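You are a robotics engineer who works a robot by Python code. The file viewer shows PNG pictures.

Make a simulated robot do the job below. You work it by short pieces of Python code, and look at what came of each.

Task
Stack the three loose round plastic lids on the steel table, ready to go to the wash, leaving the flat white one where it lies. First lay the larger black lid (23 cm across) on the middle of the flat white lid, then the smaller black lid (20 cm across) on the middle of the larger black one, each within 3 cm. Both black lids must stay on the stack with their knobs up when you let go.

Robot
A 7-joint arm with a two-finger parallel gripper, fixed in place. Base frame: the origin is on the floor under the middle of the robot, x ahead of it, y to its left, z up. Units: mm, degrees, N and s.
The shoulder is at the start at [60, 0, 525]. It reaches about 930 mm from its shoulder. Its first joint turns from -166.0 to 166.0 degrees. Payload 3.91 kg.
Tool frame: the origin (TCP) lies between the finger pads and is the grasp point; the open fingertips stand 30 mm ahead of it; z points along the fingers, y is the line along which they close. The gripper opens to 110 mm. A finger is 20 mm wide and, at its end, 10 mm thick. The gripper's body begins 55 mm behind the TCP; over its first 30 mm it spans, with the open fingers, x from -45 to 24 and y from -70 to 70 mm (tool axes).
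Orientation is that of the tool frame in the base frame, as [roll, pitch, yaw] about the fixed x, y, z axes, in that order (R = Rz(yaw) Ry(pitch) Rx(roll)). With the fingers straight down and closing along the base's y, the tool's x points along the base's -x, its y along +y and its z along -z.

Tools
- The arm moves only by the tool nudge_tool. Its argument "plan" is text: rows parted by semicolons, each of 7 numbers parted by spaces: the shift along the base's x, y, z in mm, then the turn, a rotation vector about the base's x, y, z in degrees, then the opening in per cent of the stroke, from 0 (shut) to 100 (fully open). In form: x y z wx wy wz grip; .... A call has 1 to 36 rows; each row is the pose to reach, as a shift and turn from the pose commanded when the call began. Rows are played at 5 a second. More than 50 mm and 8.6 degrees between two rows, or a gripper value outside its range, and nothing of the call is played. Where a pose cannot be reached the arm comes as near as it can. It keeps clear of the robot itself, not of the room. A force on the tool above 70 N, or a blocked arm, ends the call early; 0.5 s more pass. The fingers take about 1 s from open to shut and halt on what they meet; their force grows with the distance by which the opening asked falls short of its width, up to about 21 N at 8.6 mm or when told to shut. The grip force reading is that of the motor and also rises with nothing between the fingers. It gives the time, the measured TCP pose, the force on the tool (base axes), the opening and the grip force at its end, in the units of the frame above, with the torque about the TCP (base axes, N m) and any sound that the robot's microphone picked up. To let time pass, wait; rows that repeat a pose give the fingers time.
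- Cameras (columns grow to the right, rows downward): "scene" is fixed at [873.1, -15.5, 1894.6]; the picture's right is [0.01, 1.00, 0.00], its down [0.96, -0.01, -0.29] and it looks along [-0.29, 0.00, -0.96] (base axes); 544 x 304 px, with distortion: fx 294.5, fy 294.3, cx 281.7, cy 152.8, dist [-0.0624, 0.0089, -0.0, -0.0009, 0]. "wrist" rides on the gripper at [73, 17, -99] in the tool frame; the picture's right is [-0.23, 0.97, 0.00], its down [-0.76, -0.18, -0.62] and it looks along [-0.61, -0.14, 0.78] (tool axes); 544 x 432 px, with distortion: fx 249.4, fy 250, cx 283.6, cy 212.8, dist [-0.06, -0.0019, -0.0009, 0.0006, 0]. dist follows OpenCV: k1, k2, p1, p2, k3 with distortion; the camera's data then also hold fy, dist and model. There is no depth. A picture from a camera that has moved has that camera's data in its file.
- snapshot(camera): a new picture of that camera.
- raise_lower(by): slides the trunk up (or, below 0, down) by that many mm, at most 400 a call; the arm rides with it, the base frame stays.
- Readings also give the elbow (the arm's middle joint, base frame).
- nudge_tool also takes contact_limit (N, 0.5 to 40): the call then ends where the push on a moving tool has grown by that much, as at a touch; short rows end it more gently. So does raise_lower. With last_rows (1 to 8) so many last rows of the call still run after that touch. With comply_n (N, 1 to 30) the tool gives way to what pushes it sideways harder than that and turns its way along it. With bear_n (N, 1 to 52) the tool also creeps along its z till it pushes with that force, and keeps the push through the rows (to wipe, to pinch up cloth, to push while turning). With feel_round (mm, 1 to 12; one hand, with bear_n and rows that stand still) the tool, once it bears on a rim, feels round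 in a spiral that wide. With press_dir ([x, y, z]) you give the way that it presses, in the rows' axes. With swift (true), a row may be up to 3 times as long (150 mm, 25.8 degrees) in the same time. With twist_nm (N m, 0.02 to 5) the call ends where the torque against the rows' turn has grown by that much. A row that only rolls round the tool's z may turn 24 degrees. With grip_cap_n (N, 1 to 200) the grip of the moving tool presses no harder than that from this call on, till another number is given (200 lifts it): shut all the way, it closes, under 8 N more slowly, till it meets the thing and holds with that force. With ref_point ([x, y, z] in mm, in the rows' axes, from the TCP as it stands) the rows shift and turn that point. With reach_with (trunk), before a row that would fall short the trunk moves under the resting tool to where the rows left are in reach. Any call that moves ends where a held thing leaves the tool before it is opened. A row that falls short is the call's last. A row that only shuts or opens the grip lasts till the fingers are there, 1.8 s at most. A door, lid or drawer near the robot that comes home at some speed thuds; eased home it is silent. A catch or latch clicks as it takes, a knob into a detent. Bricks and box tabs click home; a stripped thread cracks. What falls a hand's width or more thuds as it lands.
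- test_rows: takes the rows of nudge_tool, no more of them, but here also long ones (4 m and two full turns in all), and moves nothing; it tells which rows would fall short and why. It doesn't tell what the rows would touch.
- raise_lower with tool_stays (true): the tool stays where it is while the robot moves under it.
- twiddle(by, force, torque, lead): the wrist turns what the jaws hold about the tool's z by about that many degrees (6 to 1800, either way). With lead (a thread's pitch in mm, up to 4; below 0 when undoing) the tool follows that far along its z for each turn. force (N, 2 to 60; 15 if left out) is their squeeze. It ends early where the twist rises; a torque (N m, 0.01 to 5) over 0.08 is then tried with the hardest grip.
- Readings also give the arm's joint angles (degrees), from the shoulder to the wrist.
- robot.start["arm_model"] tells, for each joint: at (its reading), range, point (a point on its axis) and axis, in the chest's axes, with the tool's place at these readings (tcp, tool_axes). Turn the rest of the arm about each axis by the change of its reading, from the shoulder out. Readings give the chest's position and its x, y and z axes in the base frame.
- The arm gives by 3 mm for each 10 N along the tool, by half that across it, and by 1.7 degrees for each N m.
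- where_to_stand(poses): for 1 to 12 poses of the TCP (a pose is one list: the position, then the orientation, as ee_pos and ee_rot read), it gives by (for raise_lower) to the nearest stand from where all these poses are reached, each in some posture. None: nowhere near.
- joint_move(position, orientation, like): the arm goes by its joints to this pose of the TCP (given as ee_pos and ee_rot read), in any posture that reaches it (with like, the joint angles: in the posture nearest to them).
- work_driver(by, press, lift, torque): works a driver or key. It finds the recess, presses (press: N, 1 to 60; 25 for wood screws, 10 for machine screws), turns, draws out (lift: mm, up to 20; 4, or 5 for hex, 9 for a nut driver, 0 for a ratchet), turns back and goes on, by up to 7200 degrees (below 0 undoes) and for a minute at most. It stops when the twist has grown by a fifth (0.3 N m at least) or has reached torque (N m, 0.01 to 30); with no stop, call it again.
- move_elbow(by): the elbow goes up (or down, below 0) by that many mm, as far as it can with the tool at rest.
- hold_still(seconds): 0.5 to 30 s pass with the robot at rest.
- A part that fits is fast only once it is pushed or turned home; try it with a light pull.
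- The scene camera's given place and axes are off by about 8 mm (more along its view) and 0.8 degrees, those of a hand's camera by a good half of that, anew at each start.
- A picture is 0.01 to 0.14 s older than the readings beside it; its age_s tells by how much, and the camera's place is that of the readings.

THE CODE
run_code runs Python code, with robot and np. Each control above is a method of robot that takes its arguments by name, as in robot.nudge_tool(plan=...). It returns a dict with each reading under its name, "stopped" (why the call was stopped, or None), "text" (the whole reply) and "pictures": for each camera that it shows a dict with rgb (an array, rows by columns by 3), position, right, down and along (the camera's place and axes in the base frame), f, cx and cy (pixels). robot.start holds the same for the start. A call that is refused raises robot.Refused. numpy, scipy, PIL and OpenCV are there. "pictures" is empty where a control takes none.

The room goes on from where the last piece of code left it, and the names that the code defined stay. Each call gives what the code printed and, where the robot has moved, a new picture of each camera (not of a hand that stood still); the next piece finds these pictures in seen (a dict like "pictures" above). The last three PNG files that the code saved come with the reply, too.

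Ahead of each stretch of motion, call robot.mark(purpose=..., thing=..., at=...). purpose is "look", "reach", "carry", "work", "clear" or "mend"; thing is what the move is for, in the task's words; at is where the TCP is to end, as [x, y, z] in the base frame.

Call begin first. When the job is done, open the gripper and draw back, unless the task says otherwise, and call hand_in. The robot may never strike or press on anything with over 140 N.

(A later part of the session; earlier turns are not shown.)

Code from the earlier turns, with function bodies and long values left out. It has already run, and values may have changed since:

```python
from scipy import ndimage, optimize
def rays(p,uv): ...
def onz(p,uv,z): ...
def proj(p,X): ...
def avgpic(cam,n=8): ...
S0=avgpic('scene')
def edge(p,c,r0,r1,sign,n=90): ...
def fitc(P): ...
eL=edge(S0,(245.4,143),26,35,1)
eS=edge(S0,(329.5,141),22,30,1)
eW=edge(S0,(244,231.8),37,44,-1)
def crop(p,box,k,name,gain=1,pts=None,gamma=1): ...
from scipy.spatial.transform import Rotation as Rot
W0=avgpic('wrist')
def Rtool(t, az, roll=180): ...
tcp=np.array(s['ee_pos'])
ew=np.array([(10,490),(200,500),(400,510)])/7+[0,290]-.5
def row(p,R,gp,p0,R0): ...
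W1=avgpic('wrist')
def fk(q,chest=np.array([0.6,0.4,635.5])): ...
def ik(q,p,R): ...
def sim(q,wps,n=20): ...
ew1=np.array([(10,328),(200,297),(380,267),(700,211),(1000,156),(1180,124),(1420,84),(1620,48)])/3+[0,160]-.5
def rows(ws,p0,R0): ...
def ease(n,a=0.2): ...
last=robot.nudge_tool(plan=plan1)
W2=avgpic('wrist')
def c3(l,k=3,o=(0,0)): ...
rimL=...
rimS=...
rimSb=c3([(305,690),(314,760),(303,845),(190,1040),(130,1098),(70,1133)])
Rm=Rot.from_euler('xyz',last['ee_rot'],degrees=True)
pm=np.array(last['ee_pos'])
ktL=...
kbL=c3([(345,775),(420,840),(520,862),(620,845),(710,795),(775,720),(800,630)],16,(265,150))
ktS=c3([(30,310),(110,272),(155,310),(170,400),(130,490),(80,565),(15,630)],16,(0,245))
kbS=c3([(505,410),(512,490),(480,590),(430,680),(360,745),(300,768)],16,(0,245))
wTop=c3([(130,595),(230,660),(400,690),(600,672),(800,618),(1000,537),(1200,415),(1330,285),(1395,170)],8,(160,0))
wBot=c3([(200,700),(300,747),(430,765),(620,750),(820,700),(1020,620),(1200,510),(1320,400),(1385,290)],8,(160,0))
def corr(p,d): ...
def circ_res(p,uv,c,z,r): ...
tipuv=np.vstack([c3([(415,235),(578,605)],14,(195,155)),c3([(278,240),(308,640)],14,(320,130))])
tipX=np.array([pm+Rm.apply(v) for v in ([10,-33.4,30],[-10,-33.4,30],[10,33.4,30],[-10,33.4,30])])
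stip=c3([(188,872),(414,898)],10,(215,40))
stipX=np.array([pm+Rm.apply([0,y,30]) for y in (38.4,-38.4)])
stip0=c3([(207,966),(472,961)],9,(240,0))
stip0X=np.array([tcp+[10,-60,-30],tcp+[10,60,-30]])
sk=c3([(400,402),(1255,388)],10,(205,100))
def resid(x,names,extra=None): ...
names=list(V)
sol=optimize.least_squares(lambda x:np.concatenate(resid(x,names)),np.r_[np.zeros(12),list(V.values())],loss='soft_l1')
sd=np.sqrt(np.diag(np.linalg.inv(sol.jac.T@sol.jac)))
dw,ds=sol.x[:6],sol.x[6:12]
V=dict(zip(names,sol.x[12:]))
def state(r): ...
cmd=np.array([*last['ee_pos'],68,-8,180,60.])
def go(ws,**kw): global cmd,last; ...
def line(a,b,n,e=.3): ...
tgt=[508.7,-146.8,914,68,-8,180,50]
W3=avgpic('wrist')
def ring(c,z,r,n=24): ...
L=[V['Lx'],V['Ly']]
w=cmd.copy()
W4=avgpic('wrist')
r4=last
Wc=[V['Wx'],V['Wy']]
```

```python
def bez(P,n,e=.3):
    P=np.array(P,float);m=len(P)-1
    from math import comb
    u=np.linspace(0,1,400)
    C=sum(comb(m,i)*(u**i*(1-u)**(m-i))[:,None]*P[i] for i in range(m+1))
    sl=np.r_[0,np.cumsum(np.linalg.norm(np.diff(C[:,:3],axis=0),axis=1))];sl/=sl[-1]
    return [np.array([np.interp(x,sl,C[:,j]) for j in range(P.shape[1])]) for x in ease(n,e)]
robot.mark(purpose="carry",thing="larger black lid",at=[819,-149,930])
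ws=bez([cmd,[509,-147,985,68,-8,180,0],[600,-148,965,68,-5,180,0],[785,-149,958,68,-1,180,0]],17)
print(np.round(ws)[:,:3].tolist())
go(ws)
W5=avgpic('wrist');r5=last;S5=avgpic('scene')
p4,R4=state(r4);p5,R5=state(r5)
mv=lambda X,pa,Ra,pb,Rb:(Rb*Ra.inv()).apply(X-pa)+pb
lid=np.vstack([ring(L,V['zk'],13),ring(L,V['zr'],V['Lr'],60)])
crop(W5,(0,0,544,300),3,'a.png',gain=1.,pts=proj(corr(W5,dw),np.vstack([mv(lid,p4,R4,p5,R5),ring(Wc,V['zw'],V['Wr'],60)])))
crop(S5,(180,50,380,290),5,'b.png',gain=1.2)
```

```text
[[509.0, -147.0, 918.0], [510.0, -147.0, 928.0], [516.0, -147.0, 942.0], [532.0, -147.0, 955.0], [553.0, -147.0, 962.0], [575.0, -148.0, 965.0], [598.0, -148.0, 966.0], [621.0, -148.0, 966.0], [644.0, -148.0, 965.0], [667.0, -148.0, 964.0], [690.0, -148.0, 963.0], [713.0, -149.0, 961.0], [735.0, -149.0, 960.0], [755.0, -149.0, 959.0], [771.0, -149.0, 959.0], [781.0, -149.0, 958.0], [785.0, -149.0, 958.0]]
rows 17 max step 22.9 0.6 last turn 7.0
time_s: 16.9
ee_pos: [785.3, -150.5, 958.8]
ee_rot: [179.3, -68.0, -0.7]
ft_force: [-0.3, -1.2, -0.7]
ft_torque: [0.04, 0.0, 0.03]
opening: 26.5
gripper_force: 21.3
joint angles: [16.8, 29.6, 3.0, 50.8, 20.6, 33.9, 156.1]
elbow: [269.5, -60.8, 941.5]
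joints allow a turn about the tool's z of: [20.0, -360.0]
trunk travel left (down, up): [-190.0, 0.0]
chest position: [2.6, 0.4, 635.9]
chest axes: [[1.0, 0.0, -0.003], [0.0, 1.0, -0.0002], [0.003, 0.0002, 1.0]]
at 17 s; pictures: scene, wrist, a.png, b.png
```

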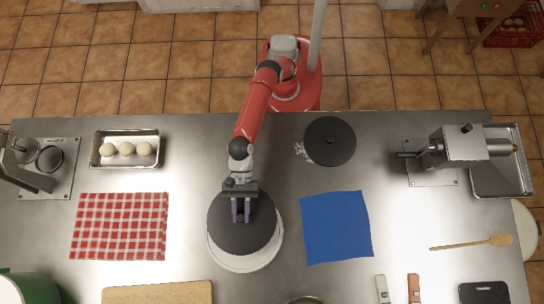

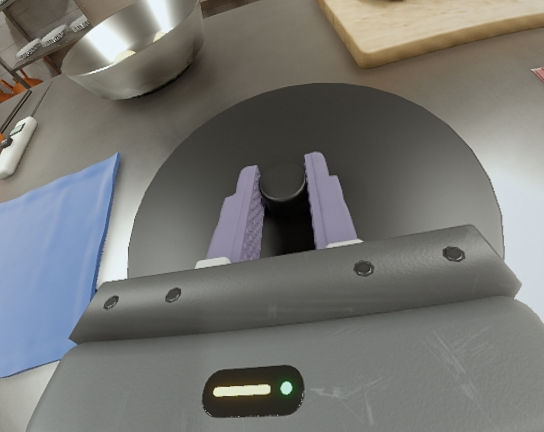

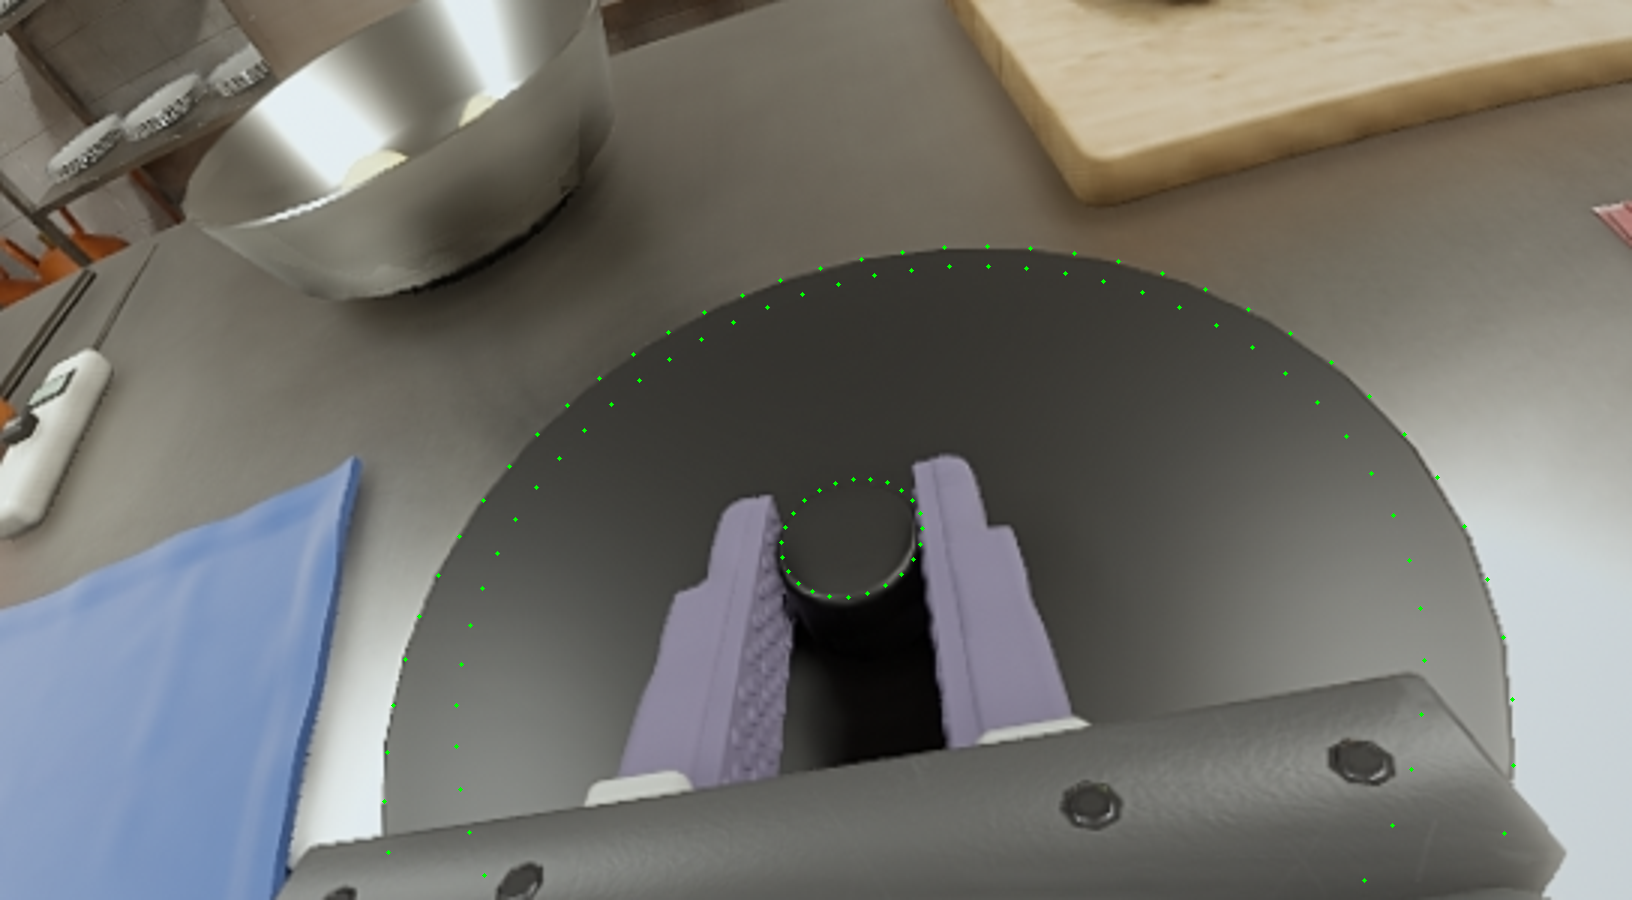

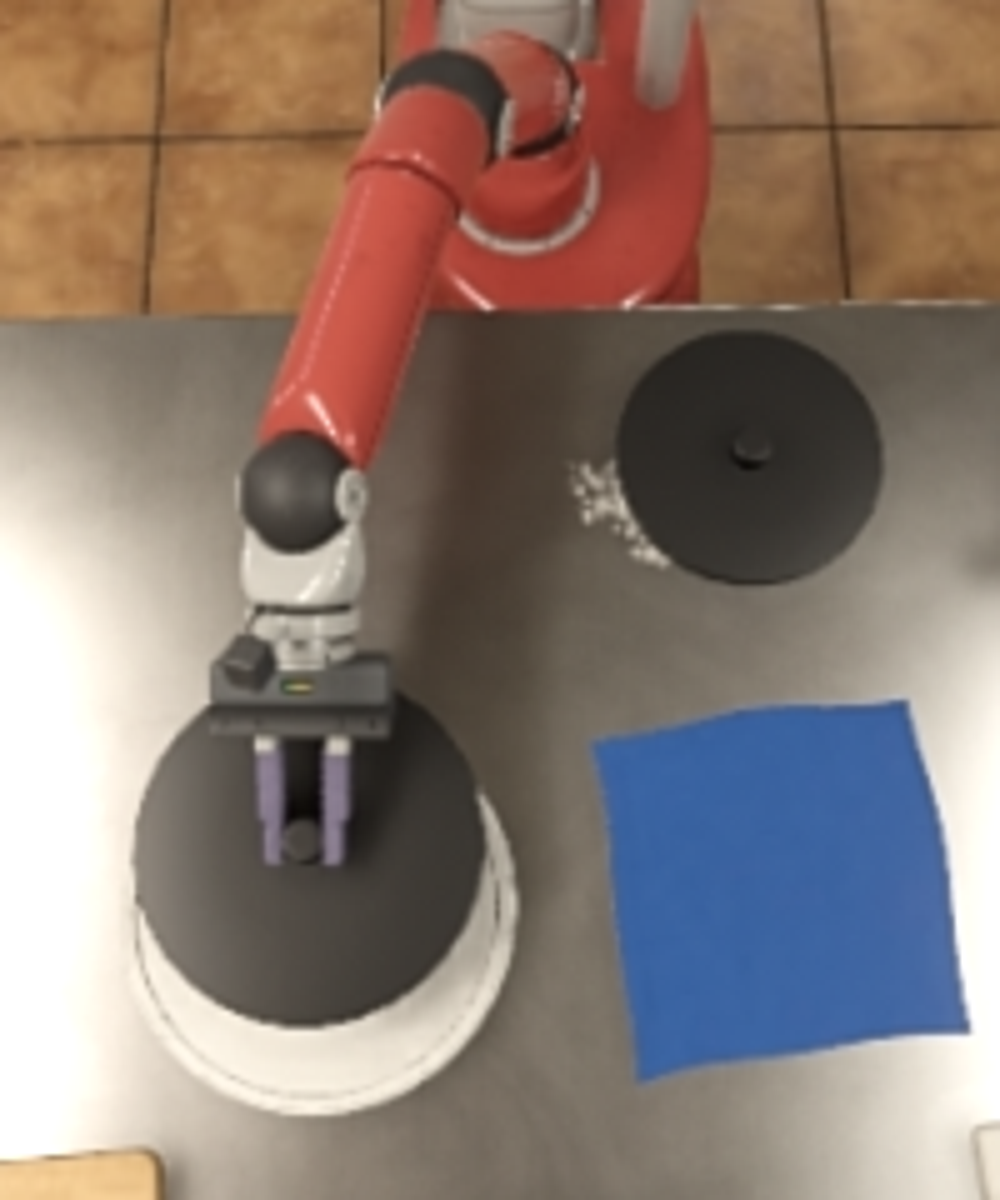

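```python
e5=edge(S5,(241.3,219.3),31,39,1)
e5=e5[e5[:,1]>199]
print(fitc(onz(corr(S5,ds),e5,932)),fitc(onz(corr(S0,ds),eW,893)),fitc(onz(corr(S0,ds),eL,886.5)))
print(mv(np.array([[*L,889.6]]),p4,R4,p5,R5),cmd)
sim(last['joint angles'],[cmd[:6],[819,-149,942,68,-1,180],[819,-149,928,68,-1,180]])
```

```text
(array([ 797.68269983, -151.26280452,  113.06269034]), np.float64(0.35286242609879537)) (array([ 835.48373176, -149.8929107 ,  130.74427072]), np.float64(0.25887647983059026)) (array([ 524.84902991, -148.64294784,  114.13870335]), np.float64(0.5597736963477473))
[[ 801.91581663 -150.97083886  933.45745084]] [ 785. -149.  958.   68.   -1.  180.    0.]
[ 819. -149.  942.   68.   -1.  180.] [ 15.  37.   2.  41.  19.  36. 158.] 0.0 elbow [308. -66. 911.]
[ 819. -149.  928.   68.   -1.  180.] [ 16.  36.   3.  46.  20.  33. 157.] 0.0 elbow [302. -66. 916.]
at 17 s; pictures: none, as the robot has not moved
```

```python
robot.mark(purpose="carry",thing="larger black lid",at=[822,-148,930])
a=[822,-147.8,938,68,-1,180,0]
ws=bez([cmd,[822,-147.8,953,68,-1,180,0],a],8,.15)
ws+=[np.array([822,-147.8,z,68,-1,180,0]) for z in np.arange(936,921,-2.)]
go(ws,contact_limit=3.5)
W6=avgpic('wrist');r6=last;S6=avgpic('scene')
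crop(S6,(190,170,300,280),9,'b.png',gain=1.1)
crop(W6,(0,0,544,300),3,'a.png')
```

```text
rows 16 max step 6.3 0.0 last turn 0.0
time_s: 20.7
ee_pos: [823.2, -148.1, 929.0]
ee_rot: [179.2, -68.1, -0.5]
ft_force: [0.5, 0.4, 0.0]
ft_torque: [-0.03, -0.08, -0.01]
opening: 26.5
gripper_force: 21.2
joint angles: [15.0, 36.2, 1.9, 44.8, 20.1, 32.9, 157.0]
elbow: [304.4, -67.8, 917.8]
joints allow a turn about the tool's z of: [20.0, -360.0]
trunk travel left (down, up): [-190.0, 0.0]
chest position: [2.7, 0.4, 635.9]
chest axes: [[1.0, 0.0, -0.0031], [0.0, 1.0, -0.0002], [0.0031, 0.0002, 1.0]]
stopped in row 15: the force on the tool changed by as much as was asked; the commanded pose now lies on the row's line, as far along as the tool got
at 21 s; pictures: scene, wrist, b.png, a.png
```

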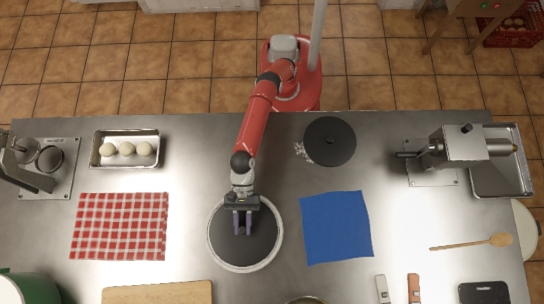

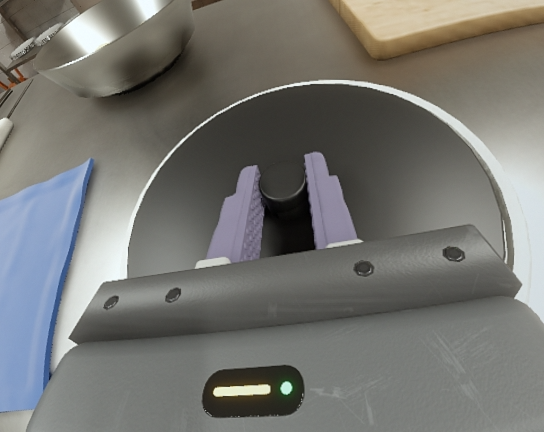

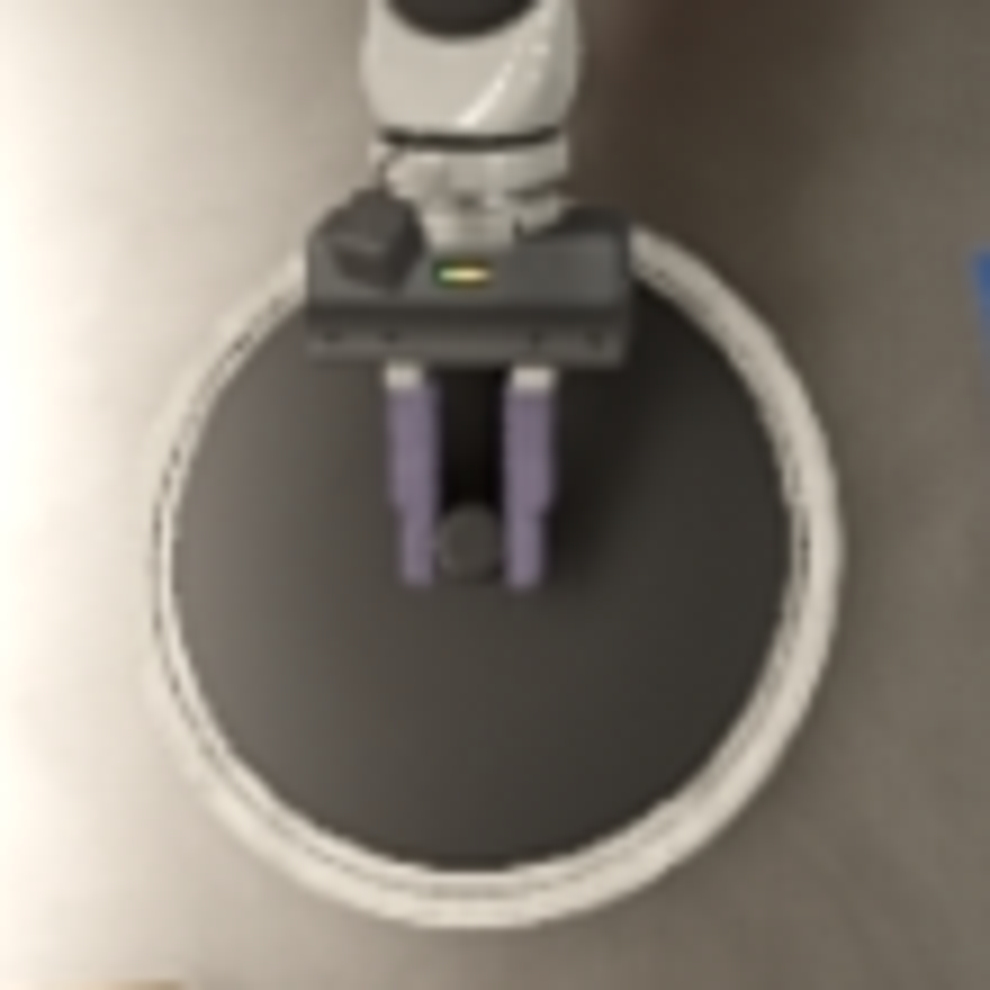

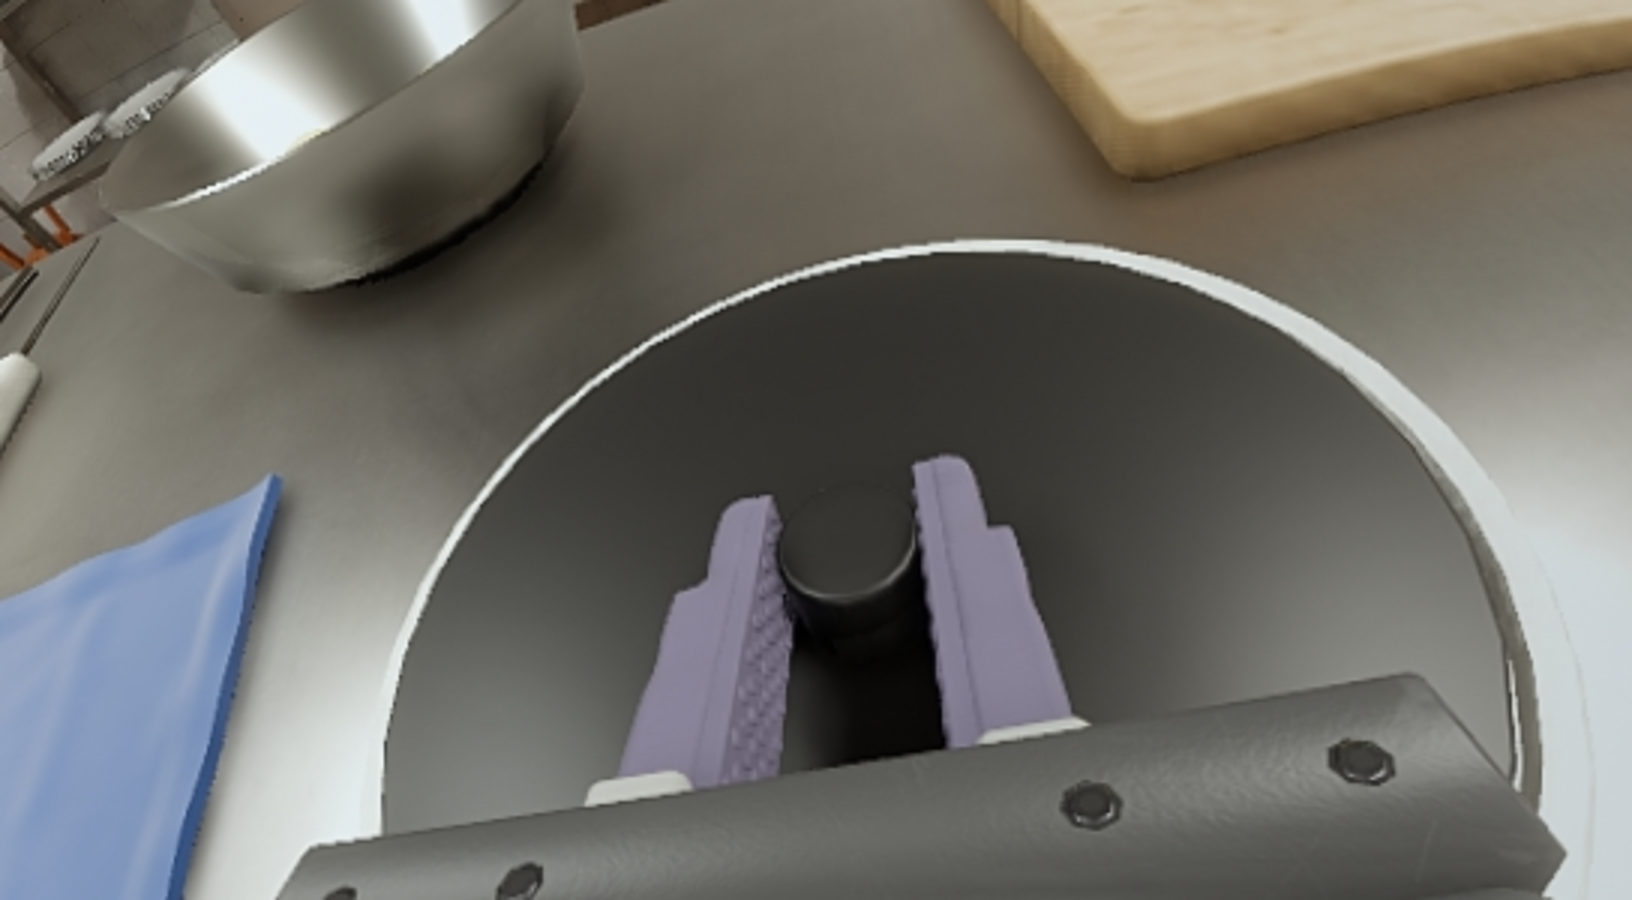

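```python
robot.mark(purpose="clear",thing="larger black lid",at=[float(v) for v in cmd[:3]])
w=cmd.copy();w[6]=50
go([w])
W7=avgpic('wrist');r7=last;S7=avgpic('scene')
p6,R6=state(r6)
KL=mv(np.array([[*L,V['zk']]]),p4,R4,p6,R6)[0];print('knob',KL)
crop(W7,(210,110,380,270),7,'a.png',gain=1.6,pts=proj(corr(W7,dw),ring(KL,KL[2],13)))
if last['opening']>50:
    robot.mark(purpose="reach",thing="smaller black lid",at=[495,139,950])
    ws=bez([cmd,[790,-146,1020,68,0,180,50],[560,20,990,70,18,180,50],[495,139,950,70,27,180,50]],20)
    print(np.round(ws)[:,:3].tolist())
    go(ws)
    W8=avgpic('wrist');r8=last;S8=avgpic('scene')
    Sm=[V['Sx'],V['Sy']]
    crop(W8,(140,80,480,280),4,'b.png',gain=1.4,pts=proj(corr(W8,dw),np.vstack([ring(Sm,V['zk'],13),ring(Sm,V['zb'],13.4),ring(Sm,V['zr'],V['Sr'],60)])))
    crop(S8,(190,170,300,280),9,'c.png',gain=1.1)
```

```text
rows 1 max step 0 0 last turn 0.0
time_s: 21.2
ee_pos: [823.4, -149.3, 928.9]
ee_rot: [179.2, -68.1, -0.5]
ft_force: [-0.5, 0.1, -0.4]
mean force: [-0.07, 0.06, 0.1]
ft_torque: [0.0, 0.0, 0.02]
opening: 54.8
gripper_force: 0.1
joint angles: [15.1, 36.3, 1.9, 44.6, 20.1, 33.1, 157.0]
elbow: [304.1, -63.8, 916.3]
joints allow a turn about the tool's z of: [20.0, -360.0]
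trunk travel left (down, up): [-190.0, 0.0]
chest position: [2.7, 0.4, 635.9]
chest axes: [[1.0, 0.0, -0.0031], [0.0, 1.0, -0.0002], [0.0031, 0.0002, 1.0]]
knob [ 839.74332973 -148.57042686  926.083903  ]
[[822.0, -148.0, 933.0], [816.0, -146.0, 942.0], [805.0, -141.0, 955.0], [787.0, -132.0, 968.0], [765.0, -118.0, 977.0], [742.0, -102.0, 983.0], [718.0, -85.0, 987.0], [694.0, -67.0, 988.0], [671.0, -48.0, 989.0], [648.0, -29.0, 988.0], [626.0, -10.0, 986.0], [604.0, 10.0, 983.0], [583.0, 30.0, 979.0], [562.0, 51.0, 975.0], [543.0, 73.0, 970.0], [526.0, 93.0, 964.0], [512.0, 112.0, 959.0], [502.0, 126.0, 954.0], [497.0, 136.0, 951.0], [495.0, 139.0, 950.0]]
rows 20 max step 29.7 1.9 last turn 28.1
time_s: 25.5
ee_pos: [492.4, 139.5, 950.1]
ee_rot: [179.5, -70.0, 27.3]
ft_force: [-1.2, -0.6, -0.2]
ft_torque: [-0.01, 0.0, -0.02]
opening: 54.8
gripper_force: 0.2
joint angles: [14.6, -19.6, 17.9, 111.5, 58.5, 29.7, 122.3]
elbow: [-27.0, 32.7, 999.6]
joints allow a turn about the tool's z of: [50.0, -360.0]
trunk travel left (down, up): [-190.0, 0.0]
chest position: [0.3, 2.1, 634.6]
chest axes: [[1.0, 0.0, -0.0003], [0.0, 1.0, -0.0016], [0.0003, 0.0016, 1.0]]
at 26 s; pictures: scene, wrist, a.png, b.png, c.png
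```

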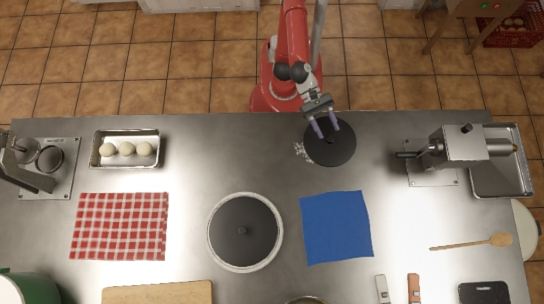

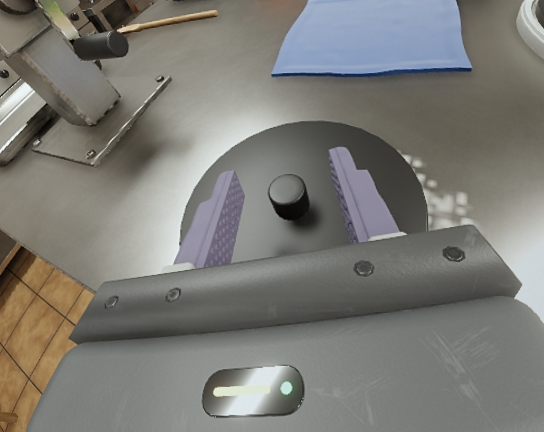

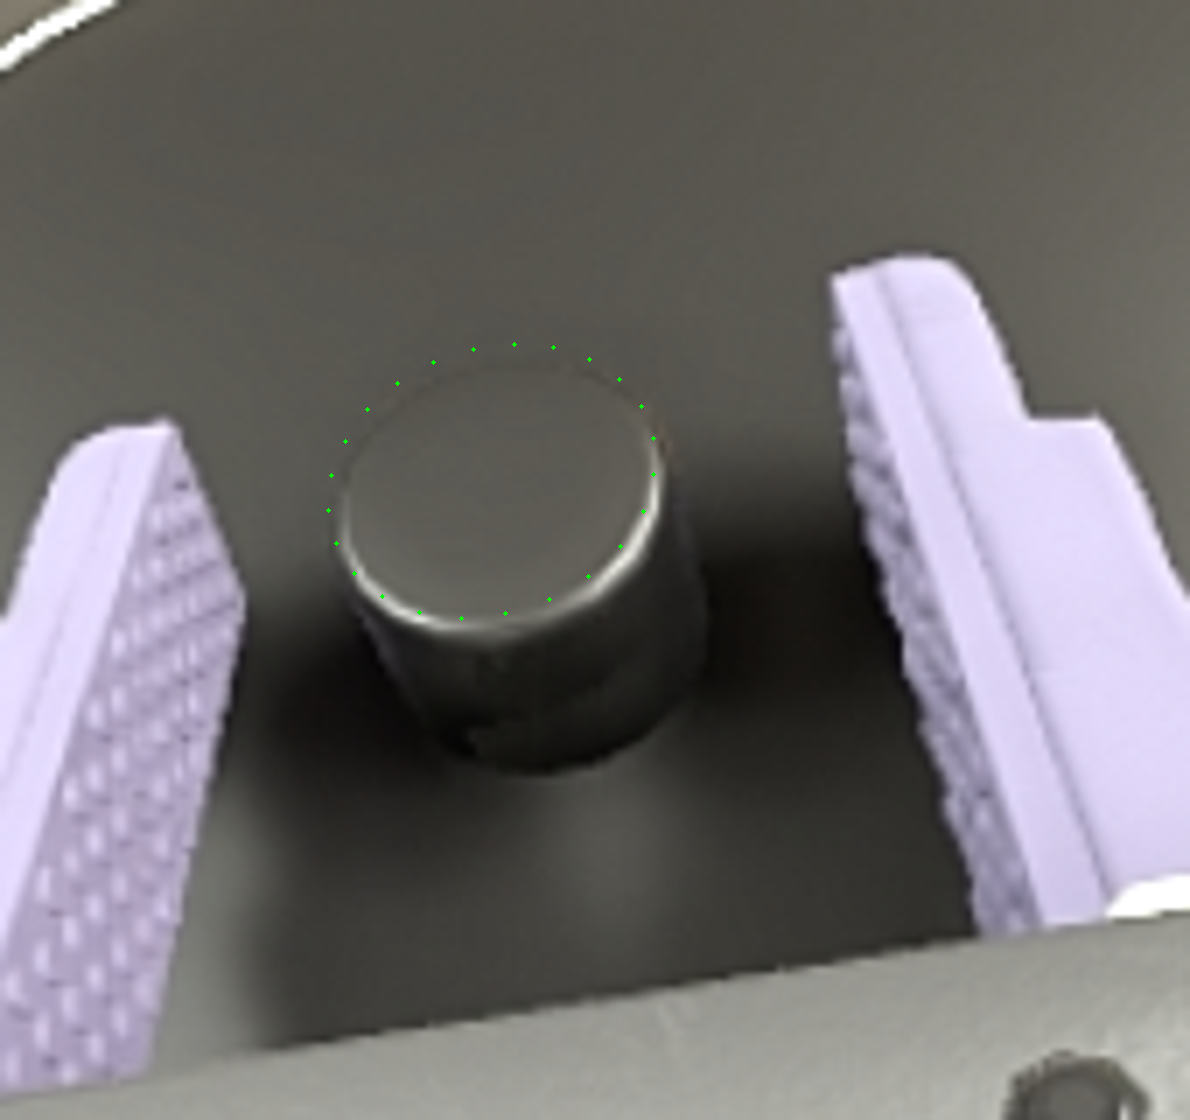

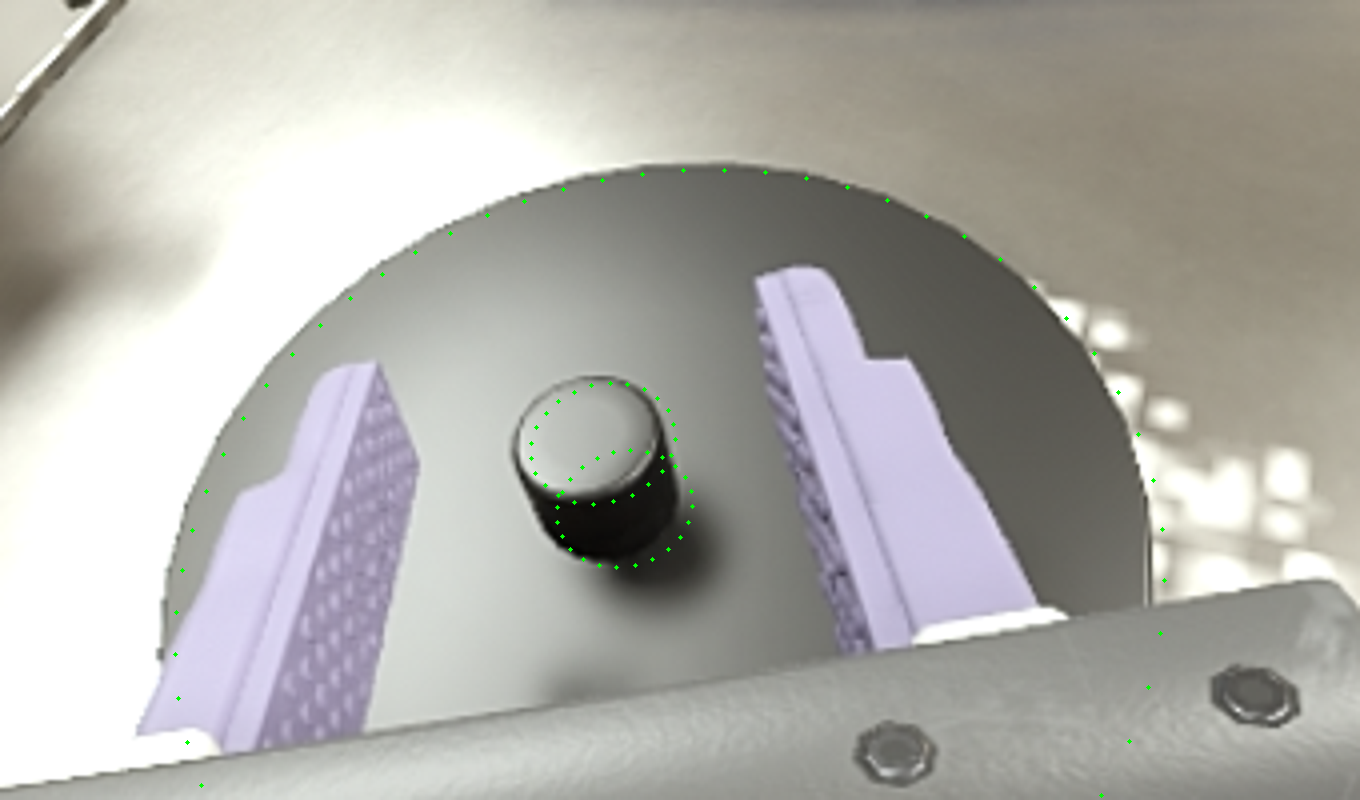

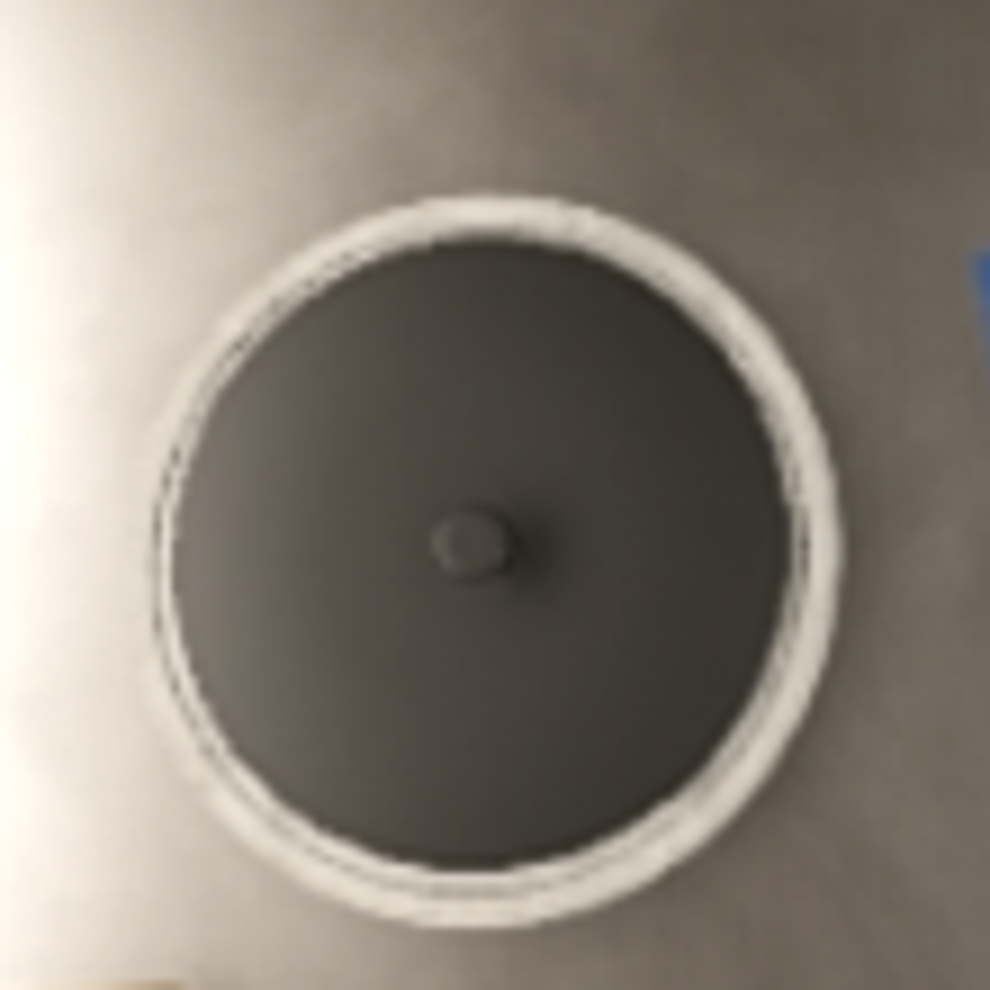

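```python
k8=c3([(515,445),(530,405),(565,382),(600,376),(640,390),(659,425),(648,465),(615,490),(575,498),(535,483)],4,(140,80))
r8e=c3([(163,640),(178,520),(230,420),(310,322),(420,240),(560,182),(720,162),(850,185),(970,235),(1070,325),(1135,440),(1151,560)],4,(140,80))
KS=fitc(onz(corr(W8,dw),k8,912))[0];print(KS,fitc(onz(corr(W8,dw),r8e,889.6)))
k7=c3([(342,530),(360,450),(430,388),(530,363),(620,392),(657,480),(620,570),(550,612),(450,628),(380,598)],7,(210,110))
print(fitc(onz(corr(W7,dw),k7,926)))
cmd[:3]=last['ee_pos']
az=np.radians(27.3)
tgt=[KS[0]-17*np.cos(az),KS[1]-17*np.sin(az),915.7,70,27,180,50]
robot.mark(purpose="reach",thing="smaller black lid",at=[float(v) for v in tgt[:3]])
go(line(cmd,tgt,7),contact_limit=4)
W9=avgpic('wrist');r9=last
crop(W9,(210,110,380,270),7,'a.png',gain=1.4,pts=proj(corr(W9,dw),np.vstack([ring(KS,V['zk'],13),ring(KS,V['zb'],13.4)])))
```

```text
[525.77902754 158.0668428   13.27125728] (array([525.89419825, 157.3683354 ,  97.0115817 ]), np.float64(0.39800539556063796))
(array([ 838.20680222, -149.07263979,   12.53537665]), np.float64(0.10864004770088975))
rows 7 max step 7.3 0 last turn 0.0
time_s: 27.6
ee_pos: [512.4, 150.3, 916.0]
ee_rot: [179.4, -70.0, 27.4]
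ft_force: [0.0, -0.2, -0.7]
ft_torque: [0.03, 0.03, 0.01]
opening: 54.8
gripper_force: 0.1
joint angles: [10.8, -16.1, 17.9, 114.5, 64.5, 23.0, 114.9]
elbow: [-3.9, 24.1, 1008.5]
joints allow a turn about the tool's z of: [60.0, -360.0]
trunk travel left (down, up): [-190.0, 0.0]
chest position: [0.4, 2.1, 634.6]
chest axes: [[1.0, 0.0, -0.0006], [0.0, 1.0, -0.0015], [0.0006, 0.0015, 1.0]]
at 28 s; pictures: scene, wrist, a.png
```

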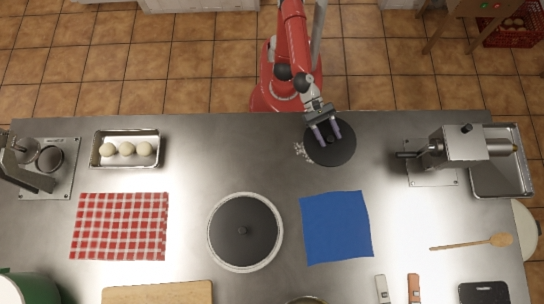

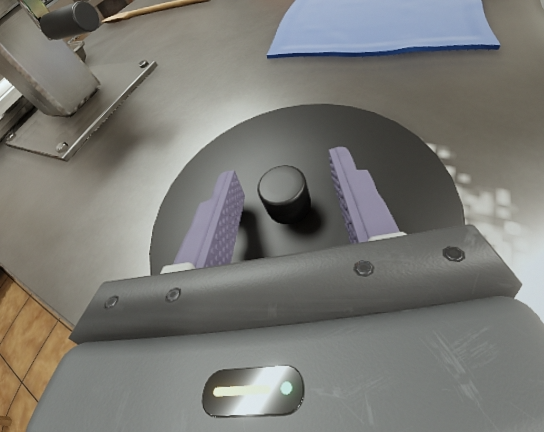

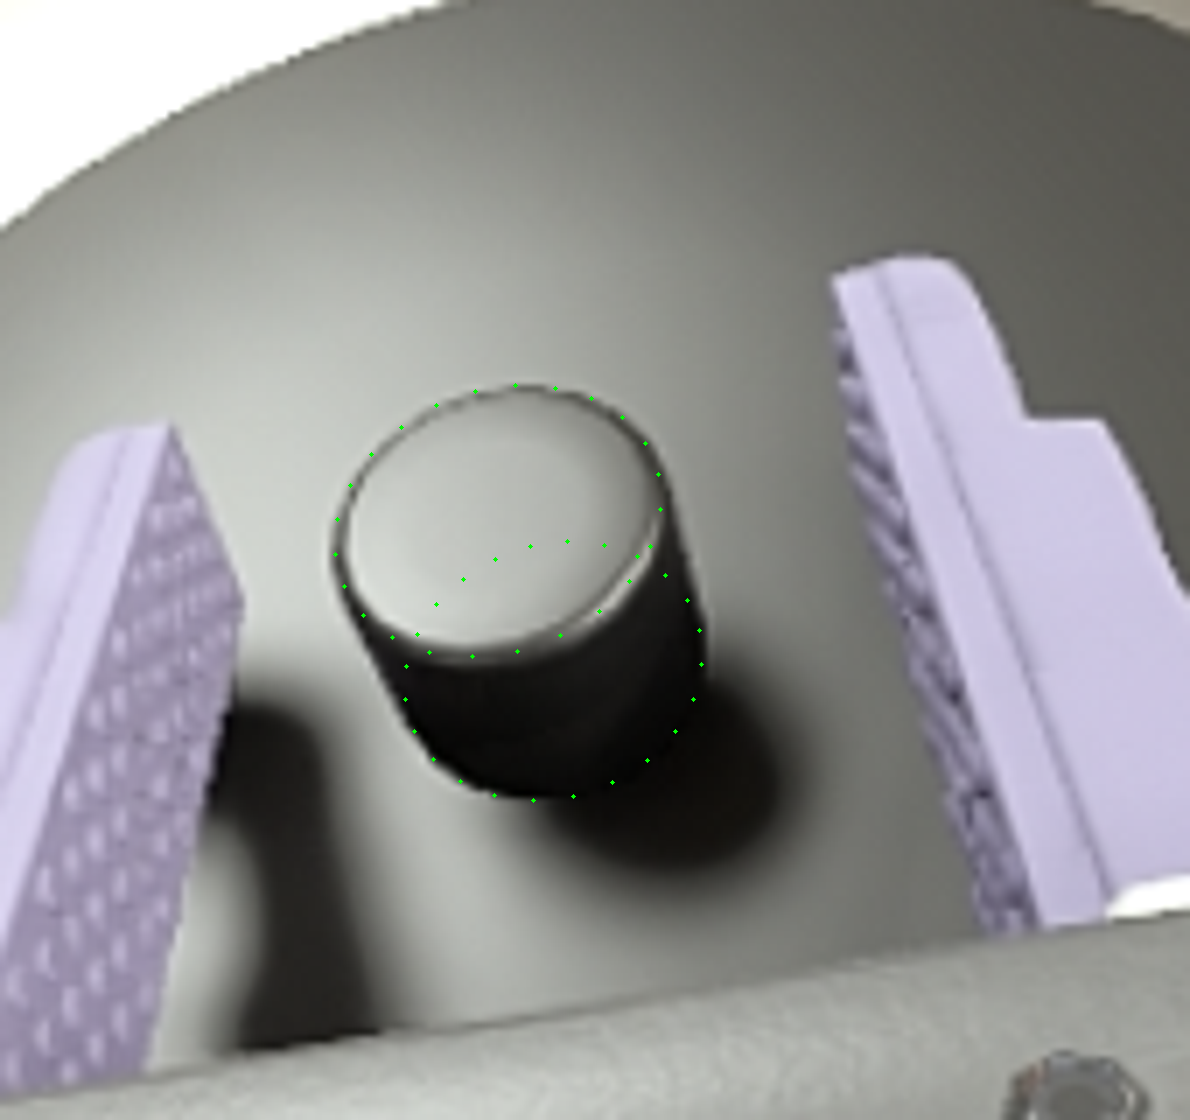

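```python
w=cmd.copy();w[6]=0
go([w]);r10=last;W10=avgpic('wrist')
sim(last['joint angles'],[cmd[:6],[540,125,985,70,24,180],[810,-147,978,70,-2,180],[823,-149,972,70,-2,180],[823,-149,952,70,-2,180]])
if 24<last['opening']<29:
    robot.mark(purpose="carry",thing="smaller black lid",at=[823,-149,960])
    ws=bez([cmd,[cmd[0],cmd[1],1015,70,27,180,0],[610,40,1000,70,16,180,0],[808,-145,978,70,-2,180,0]],22)
    print(np.round(ws)[:,:3].tolist())
    go(ws)
    W11=avgpic('wrist');r11=last;S11=avgpic('scene')
    pa,Ra=state(r10);pb,Rb=state(r11)
    lid=np.vstack([ring(KS,V['zk'],13),ring(KS,V['zr'],96.5,60)])
    print('held knob',mv(np.array([[KS[0],KS[1],912],[KS[0],KS[1],880]]),pa,Ra,pb,Rb))
    crop(W11,(0,0,544,300),3,'a.png',pts=proj(corr(W11,dw),np.vstack([mv(lid,pa,Ra,pb,Rb)])))
    crop(S11,(190,170,300,280),9,'b.png',gain=1.6)
```

```text
rows 1 max step 0 0 last turn 0.0
time_s: 28.4
ee_pos: [512.4, 150.0, 916.4]
ee_rot: [179.3, -69.9, 27.4]
ft_force: [1.1, -1.1, 3.5]
mean force: [0.1, 0.11, 1.38]
ft_torque: [0.02, -0.03, 0.03]
opening: 26.6
gripper_force: 20.7
joint angles: [10.9, -16.0, 18.0, 114.5, 64.3, 23.0, 115.1]
elbow: [-3.9, 24.1, 1008.5]
joints allow a turn about the tool's z of: [60.0, -360.0]
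trunk travel left (down, up): [-190.0, 0.0]
chest position: [0.4, 2.0, 634.7]
chest axes: [[1.0, 0.0, -0.0004], [0.0, 1.0, -0.0014], [0.0004, 0.0014, 1.0]]
[540. 125. 985.  70.  24. 180.] [ 20. -13.  23. 100.  49.  30. 133.] 0.0 elbow [  20.   30. 1009.]
[ 810. -147.  978.   70.   -2.  180.] [ 16.  37.   6.  37.  12.  38. 163.] 0.0 elbow [305. -68. 913.]
[ 823. -149.  972.   70.   -2.  180.] [ 16.  41.   5.  31.  12.  40. 164.] 0.0 elbow [324. -70. 896.]
[ 823. -149.  952.   70.   -2.  180.] [ 17.  38.   7.  40.  13.  34. 162.] 0.0 elbow [310. -70. 909.]
[[511.0, 150.0, 919.0], [511.0, 150.0, 928.0], [514.0, 147.0, 943.0], [521.0, 139.0, 959.0], [533.0, 126.0, 974.0], [550.0, 109.0, 984.0], [568.0, 90.0, 989.0], [586.0, 71.0, 992.0], [605.0, 52.0, 994.0], [624.0, 33.0, 994.0], [643.0, 14.0, 994.0], [662.0, -5.0, 993.0], [681.0, -23.0, 991.0], [700.0, -42.0, 990.0], [719.0, -60.0, 988.0], [738.0, -79.0, 986.0], [757.0, -97.0, 984.0], [774.0, -113.0, 982.0], [788.0, -126.0, 980.0], [799.0, -136.0, 979.0], [806.0, -143.0, 978.0], [808.0, -145.0, 978.0]]
rows 22 max step 26.7 1.9 last turn 29.0
time_s: 33.2
ee_pos: [811.3, -146.6, 978.6]
ee_rot: [179.5, -70.0, -1.5]
ft_force: [0.2, -1.0, -0.4]
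ft_torque: [0.01, 0.02, -0.03]
opening: 26.6
gripper_force: 21.4
joint angles: [15.9, 36.5, 4.8, 36.5, 13.7, 38.5, 162.9]
elbow: [306.1, -67.7, 912.3]
joints allow a turn about the tool's z of: [10.0, -360.0]
trunk travel left (down, up): [-190.0, 0.0]
chest position: [2.1, -0.6, 634.5]
chest axes: [[1.0, 0.0, -0.0031], [0.0, 1.0, -0.0002], [0.0031, 0.0002, 1.0]]
held knob [[ 826.91716859 -145.94736618  974.2284505 ]
 [ 826.97394188 -145.9104526   942.22852215]]
at 33 s; pictures: scene, wrist, a.png, b.png
```

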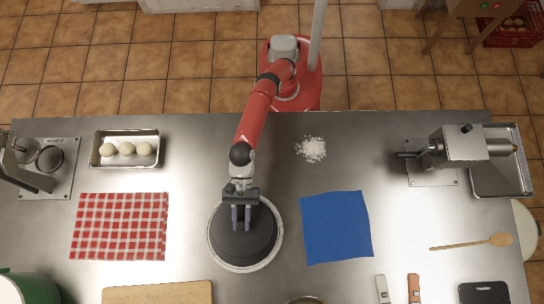

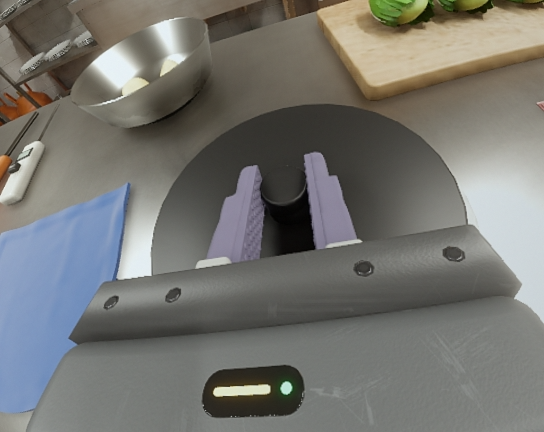

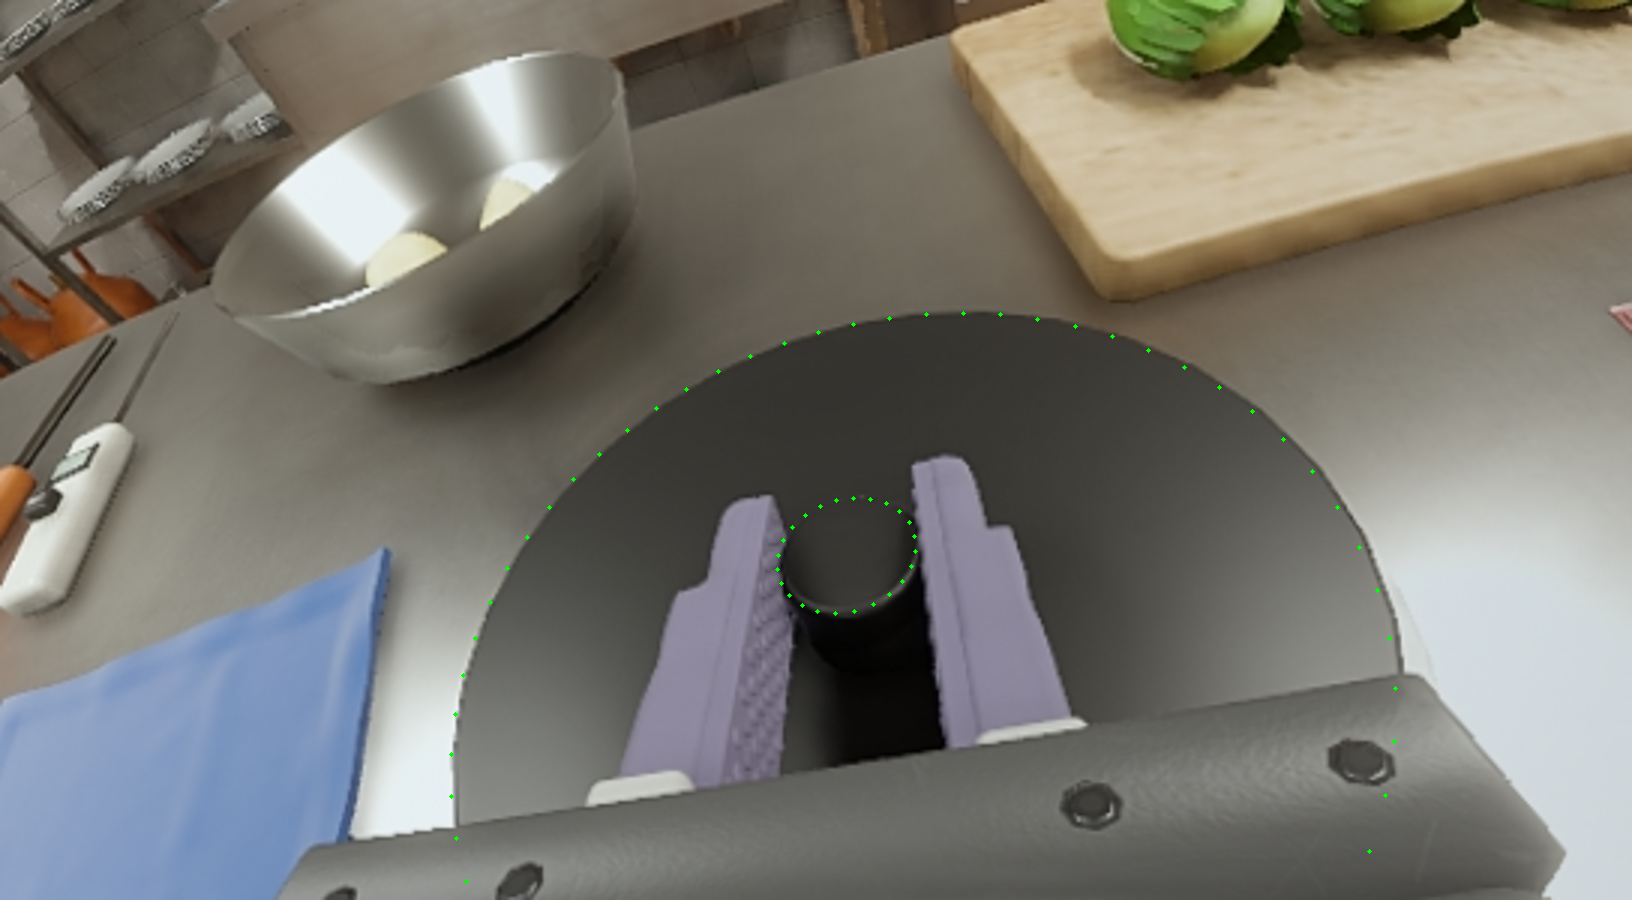

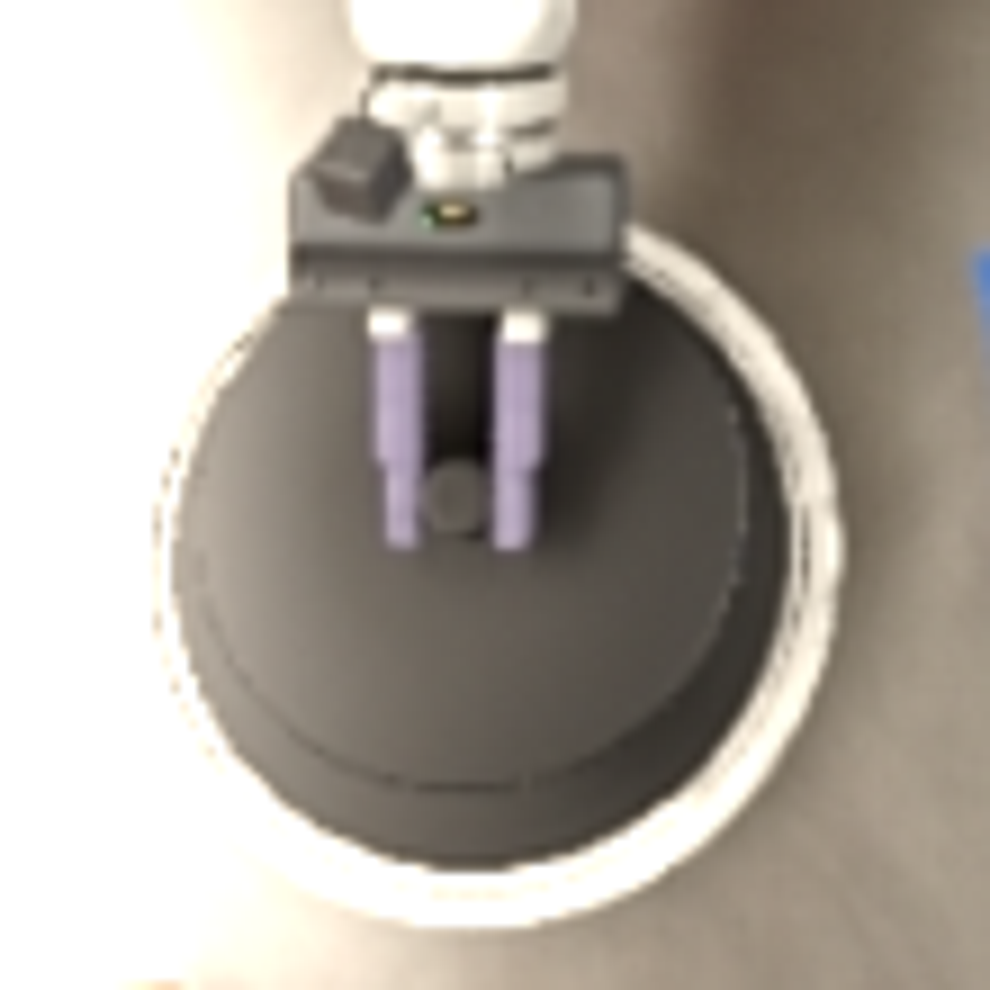

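```python
sc=corr(S11,ds)
e11=c3([(195,560),(215,620),(275,712),(350,765),(460,790),(560,772),(640,727),(700,660),(735,580),(744,490),(730,410)],9,(190,170))
print('small rim',fitc(onz(sc,e11,951.5)),'knob',onz(sc,c3([(458,497)],9,(190,170)),974))
eL8=edge(S8,(243,231),30,37.3,1)
print('large rim',fitc(onz(sc,eL8,902)),'knob',onz(sc,c3([(471,546)],9,(190,170)),926))
eW8=edge(S8,(244,231.8),39,44,-1);print('white',fitc(onz(sc,eW8,893)))
```

```text
small rim (array([ 821.06685812, -146.78536763,   95.60212164]), np.float64(0.30448604974559146)) knob [[ 820.36480538 -147.70863796  974.        ]]
large rim (array([ 834.13225377, -149.47767533,  112.61032796]), np.float64(0.3297599976114043)) knob [[ 835.05558129 -149.63634594  926.        ]]
white (array([ 835.6852535 , -148.96143835,  131.21767451]), np.float64(0.7203735398624644))
at 33 s; pictures: none, as the robot has not moved
```

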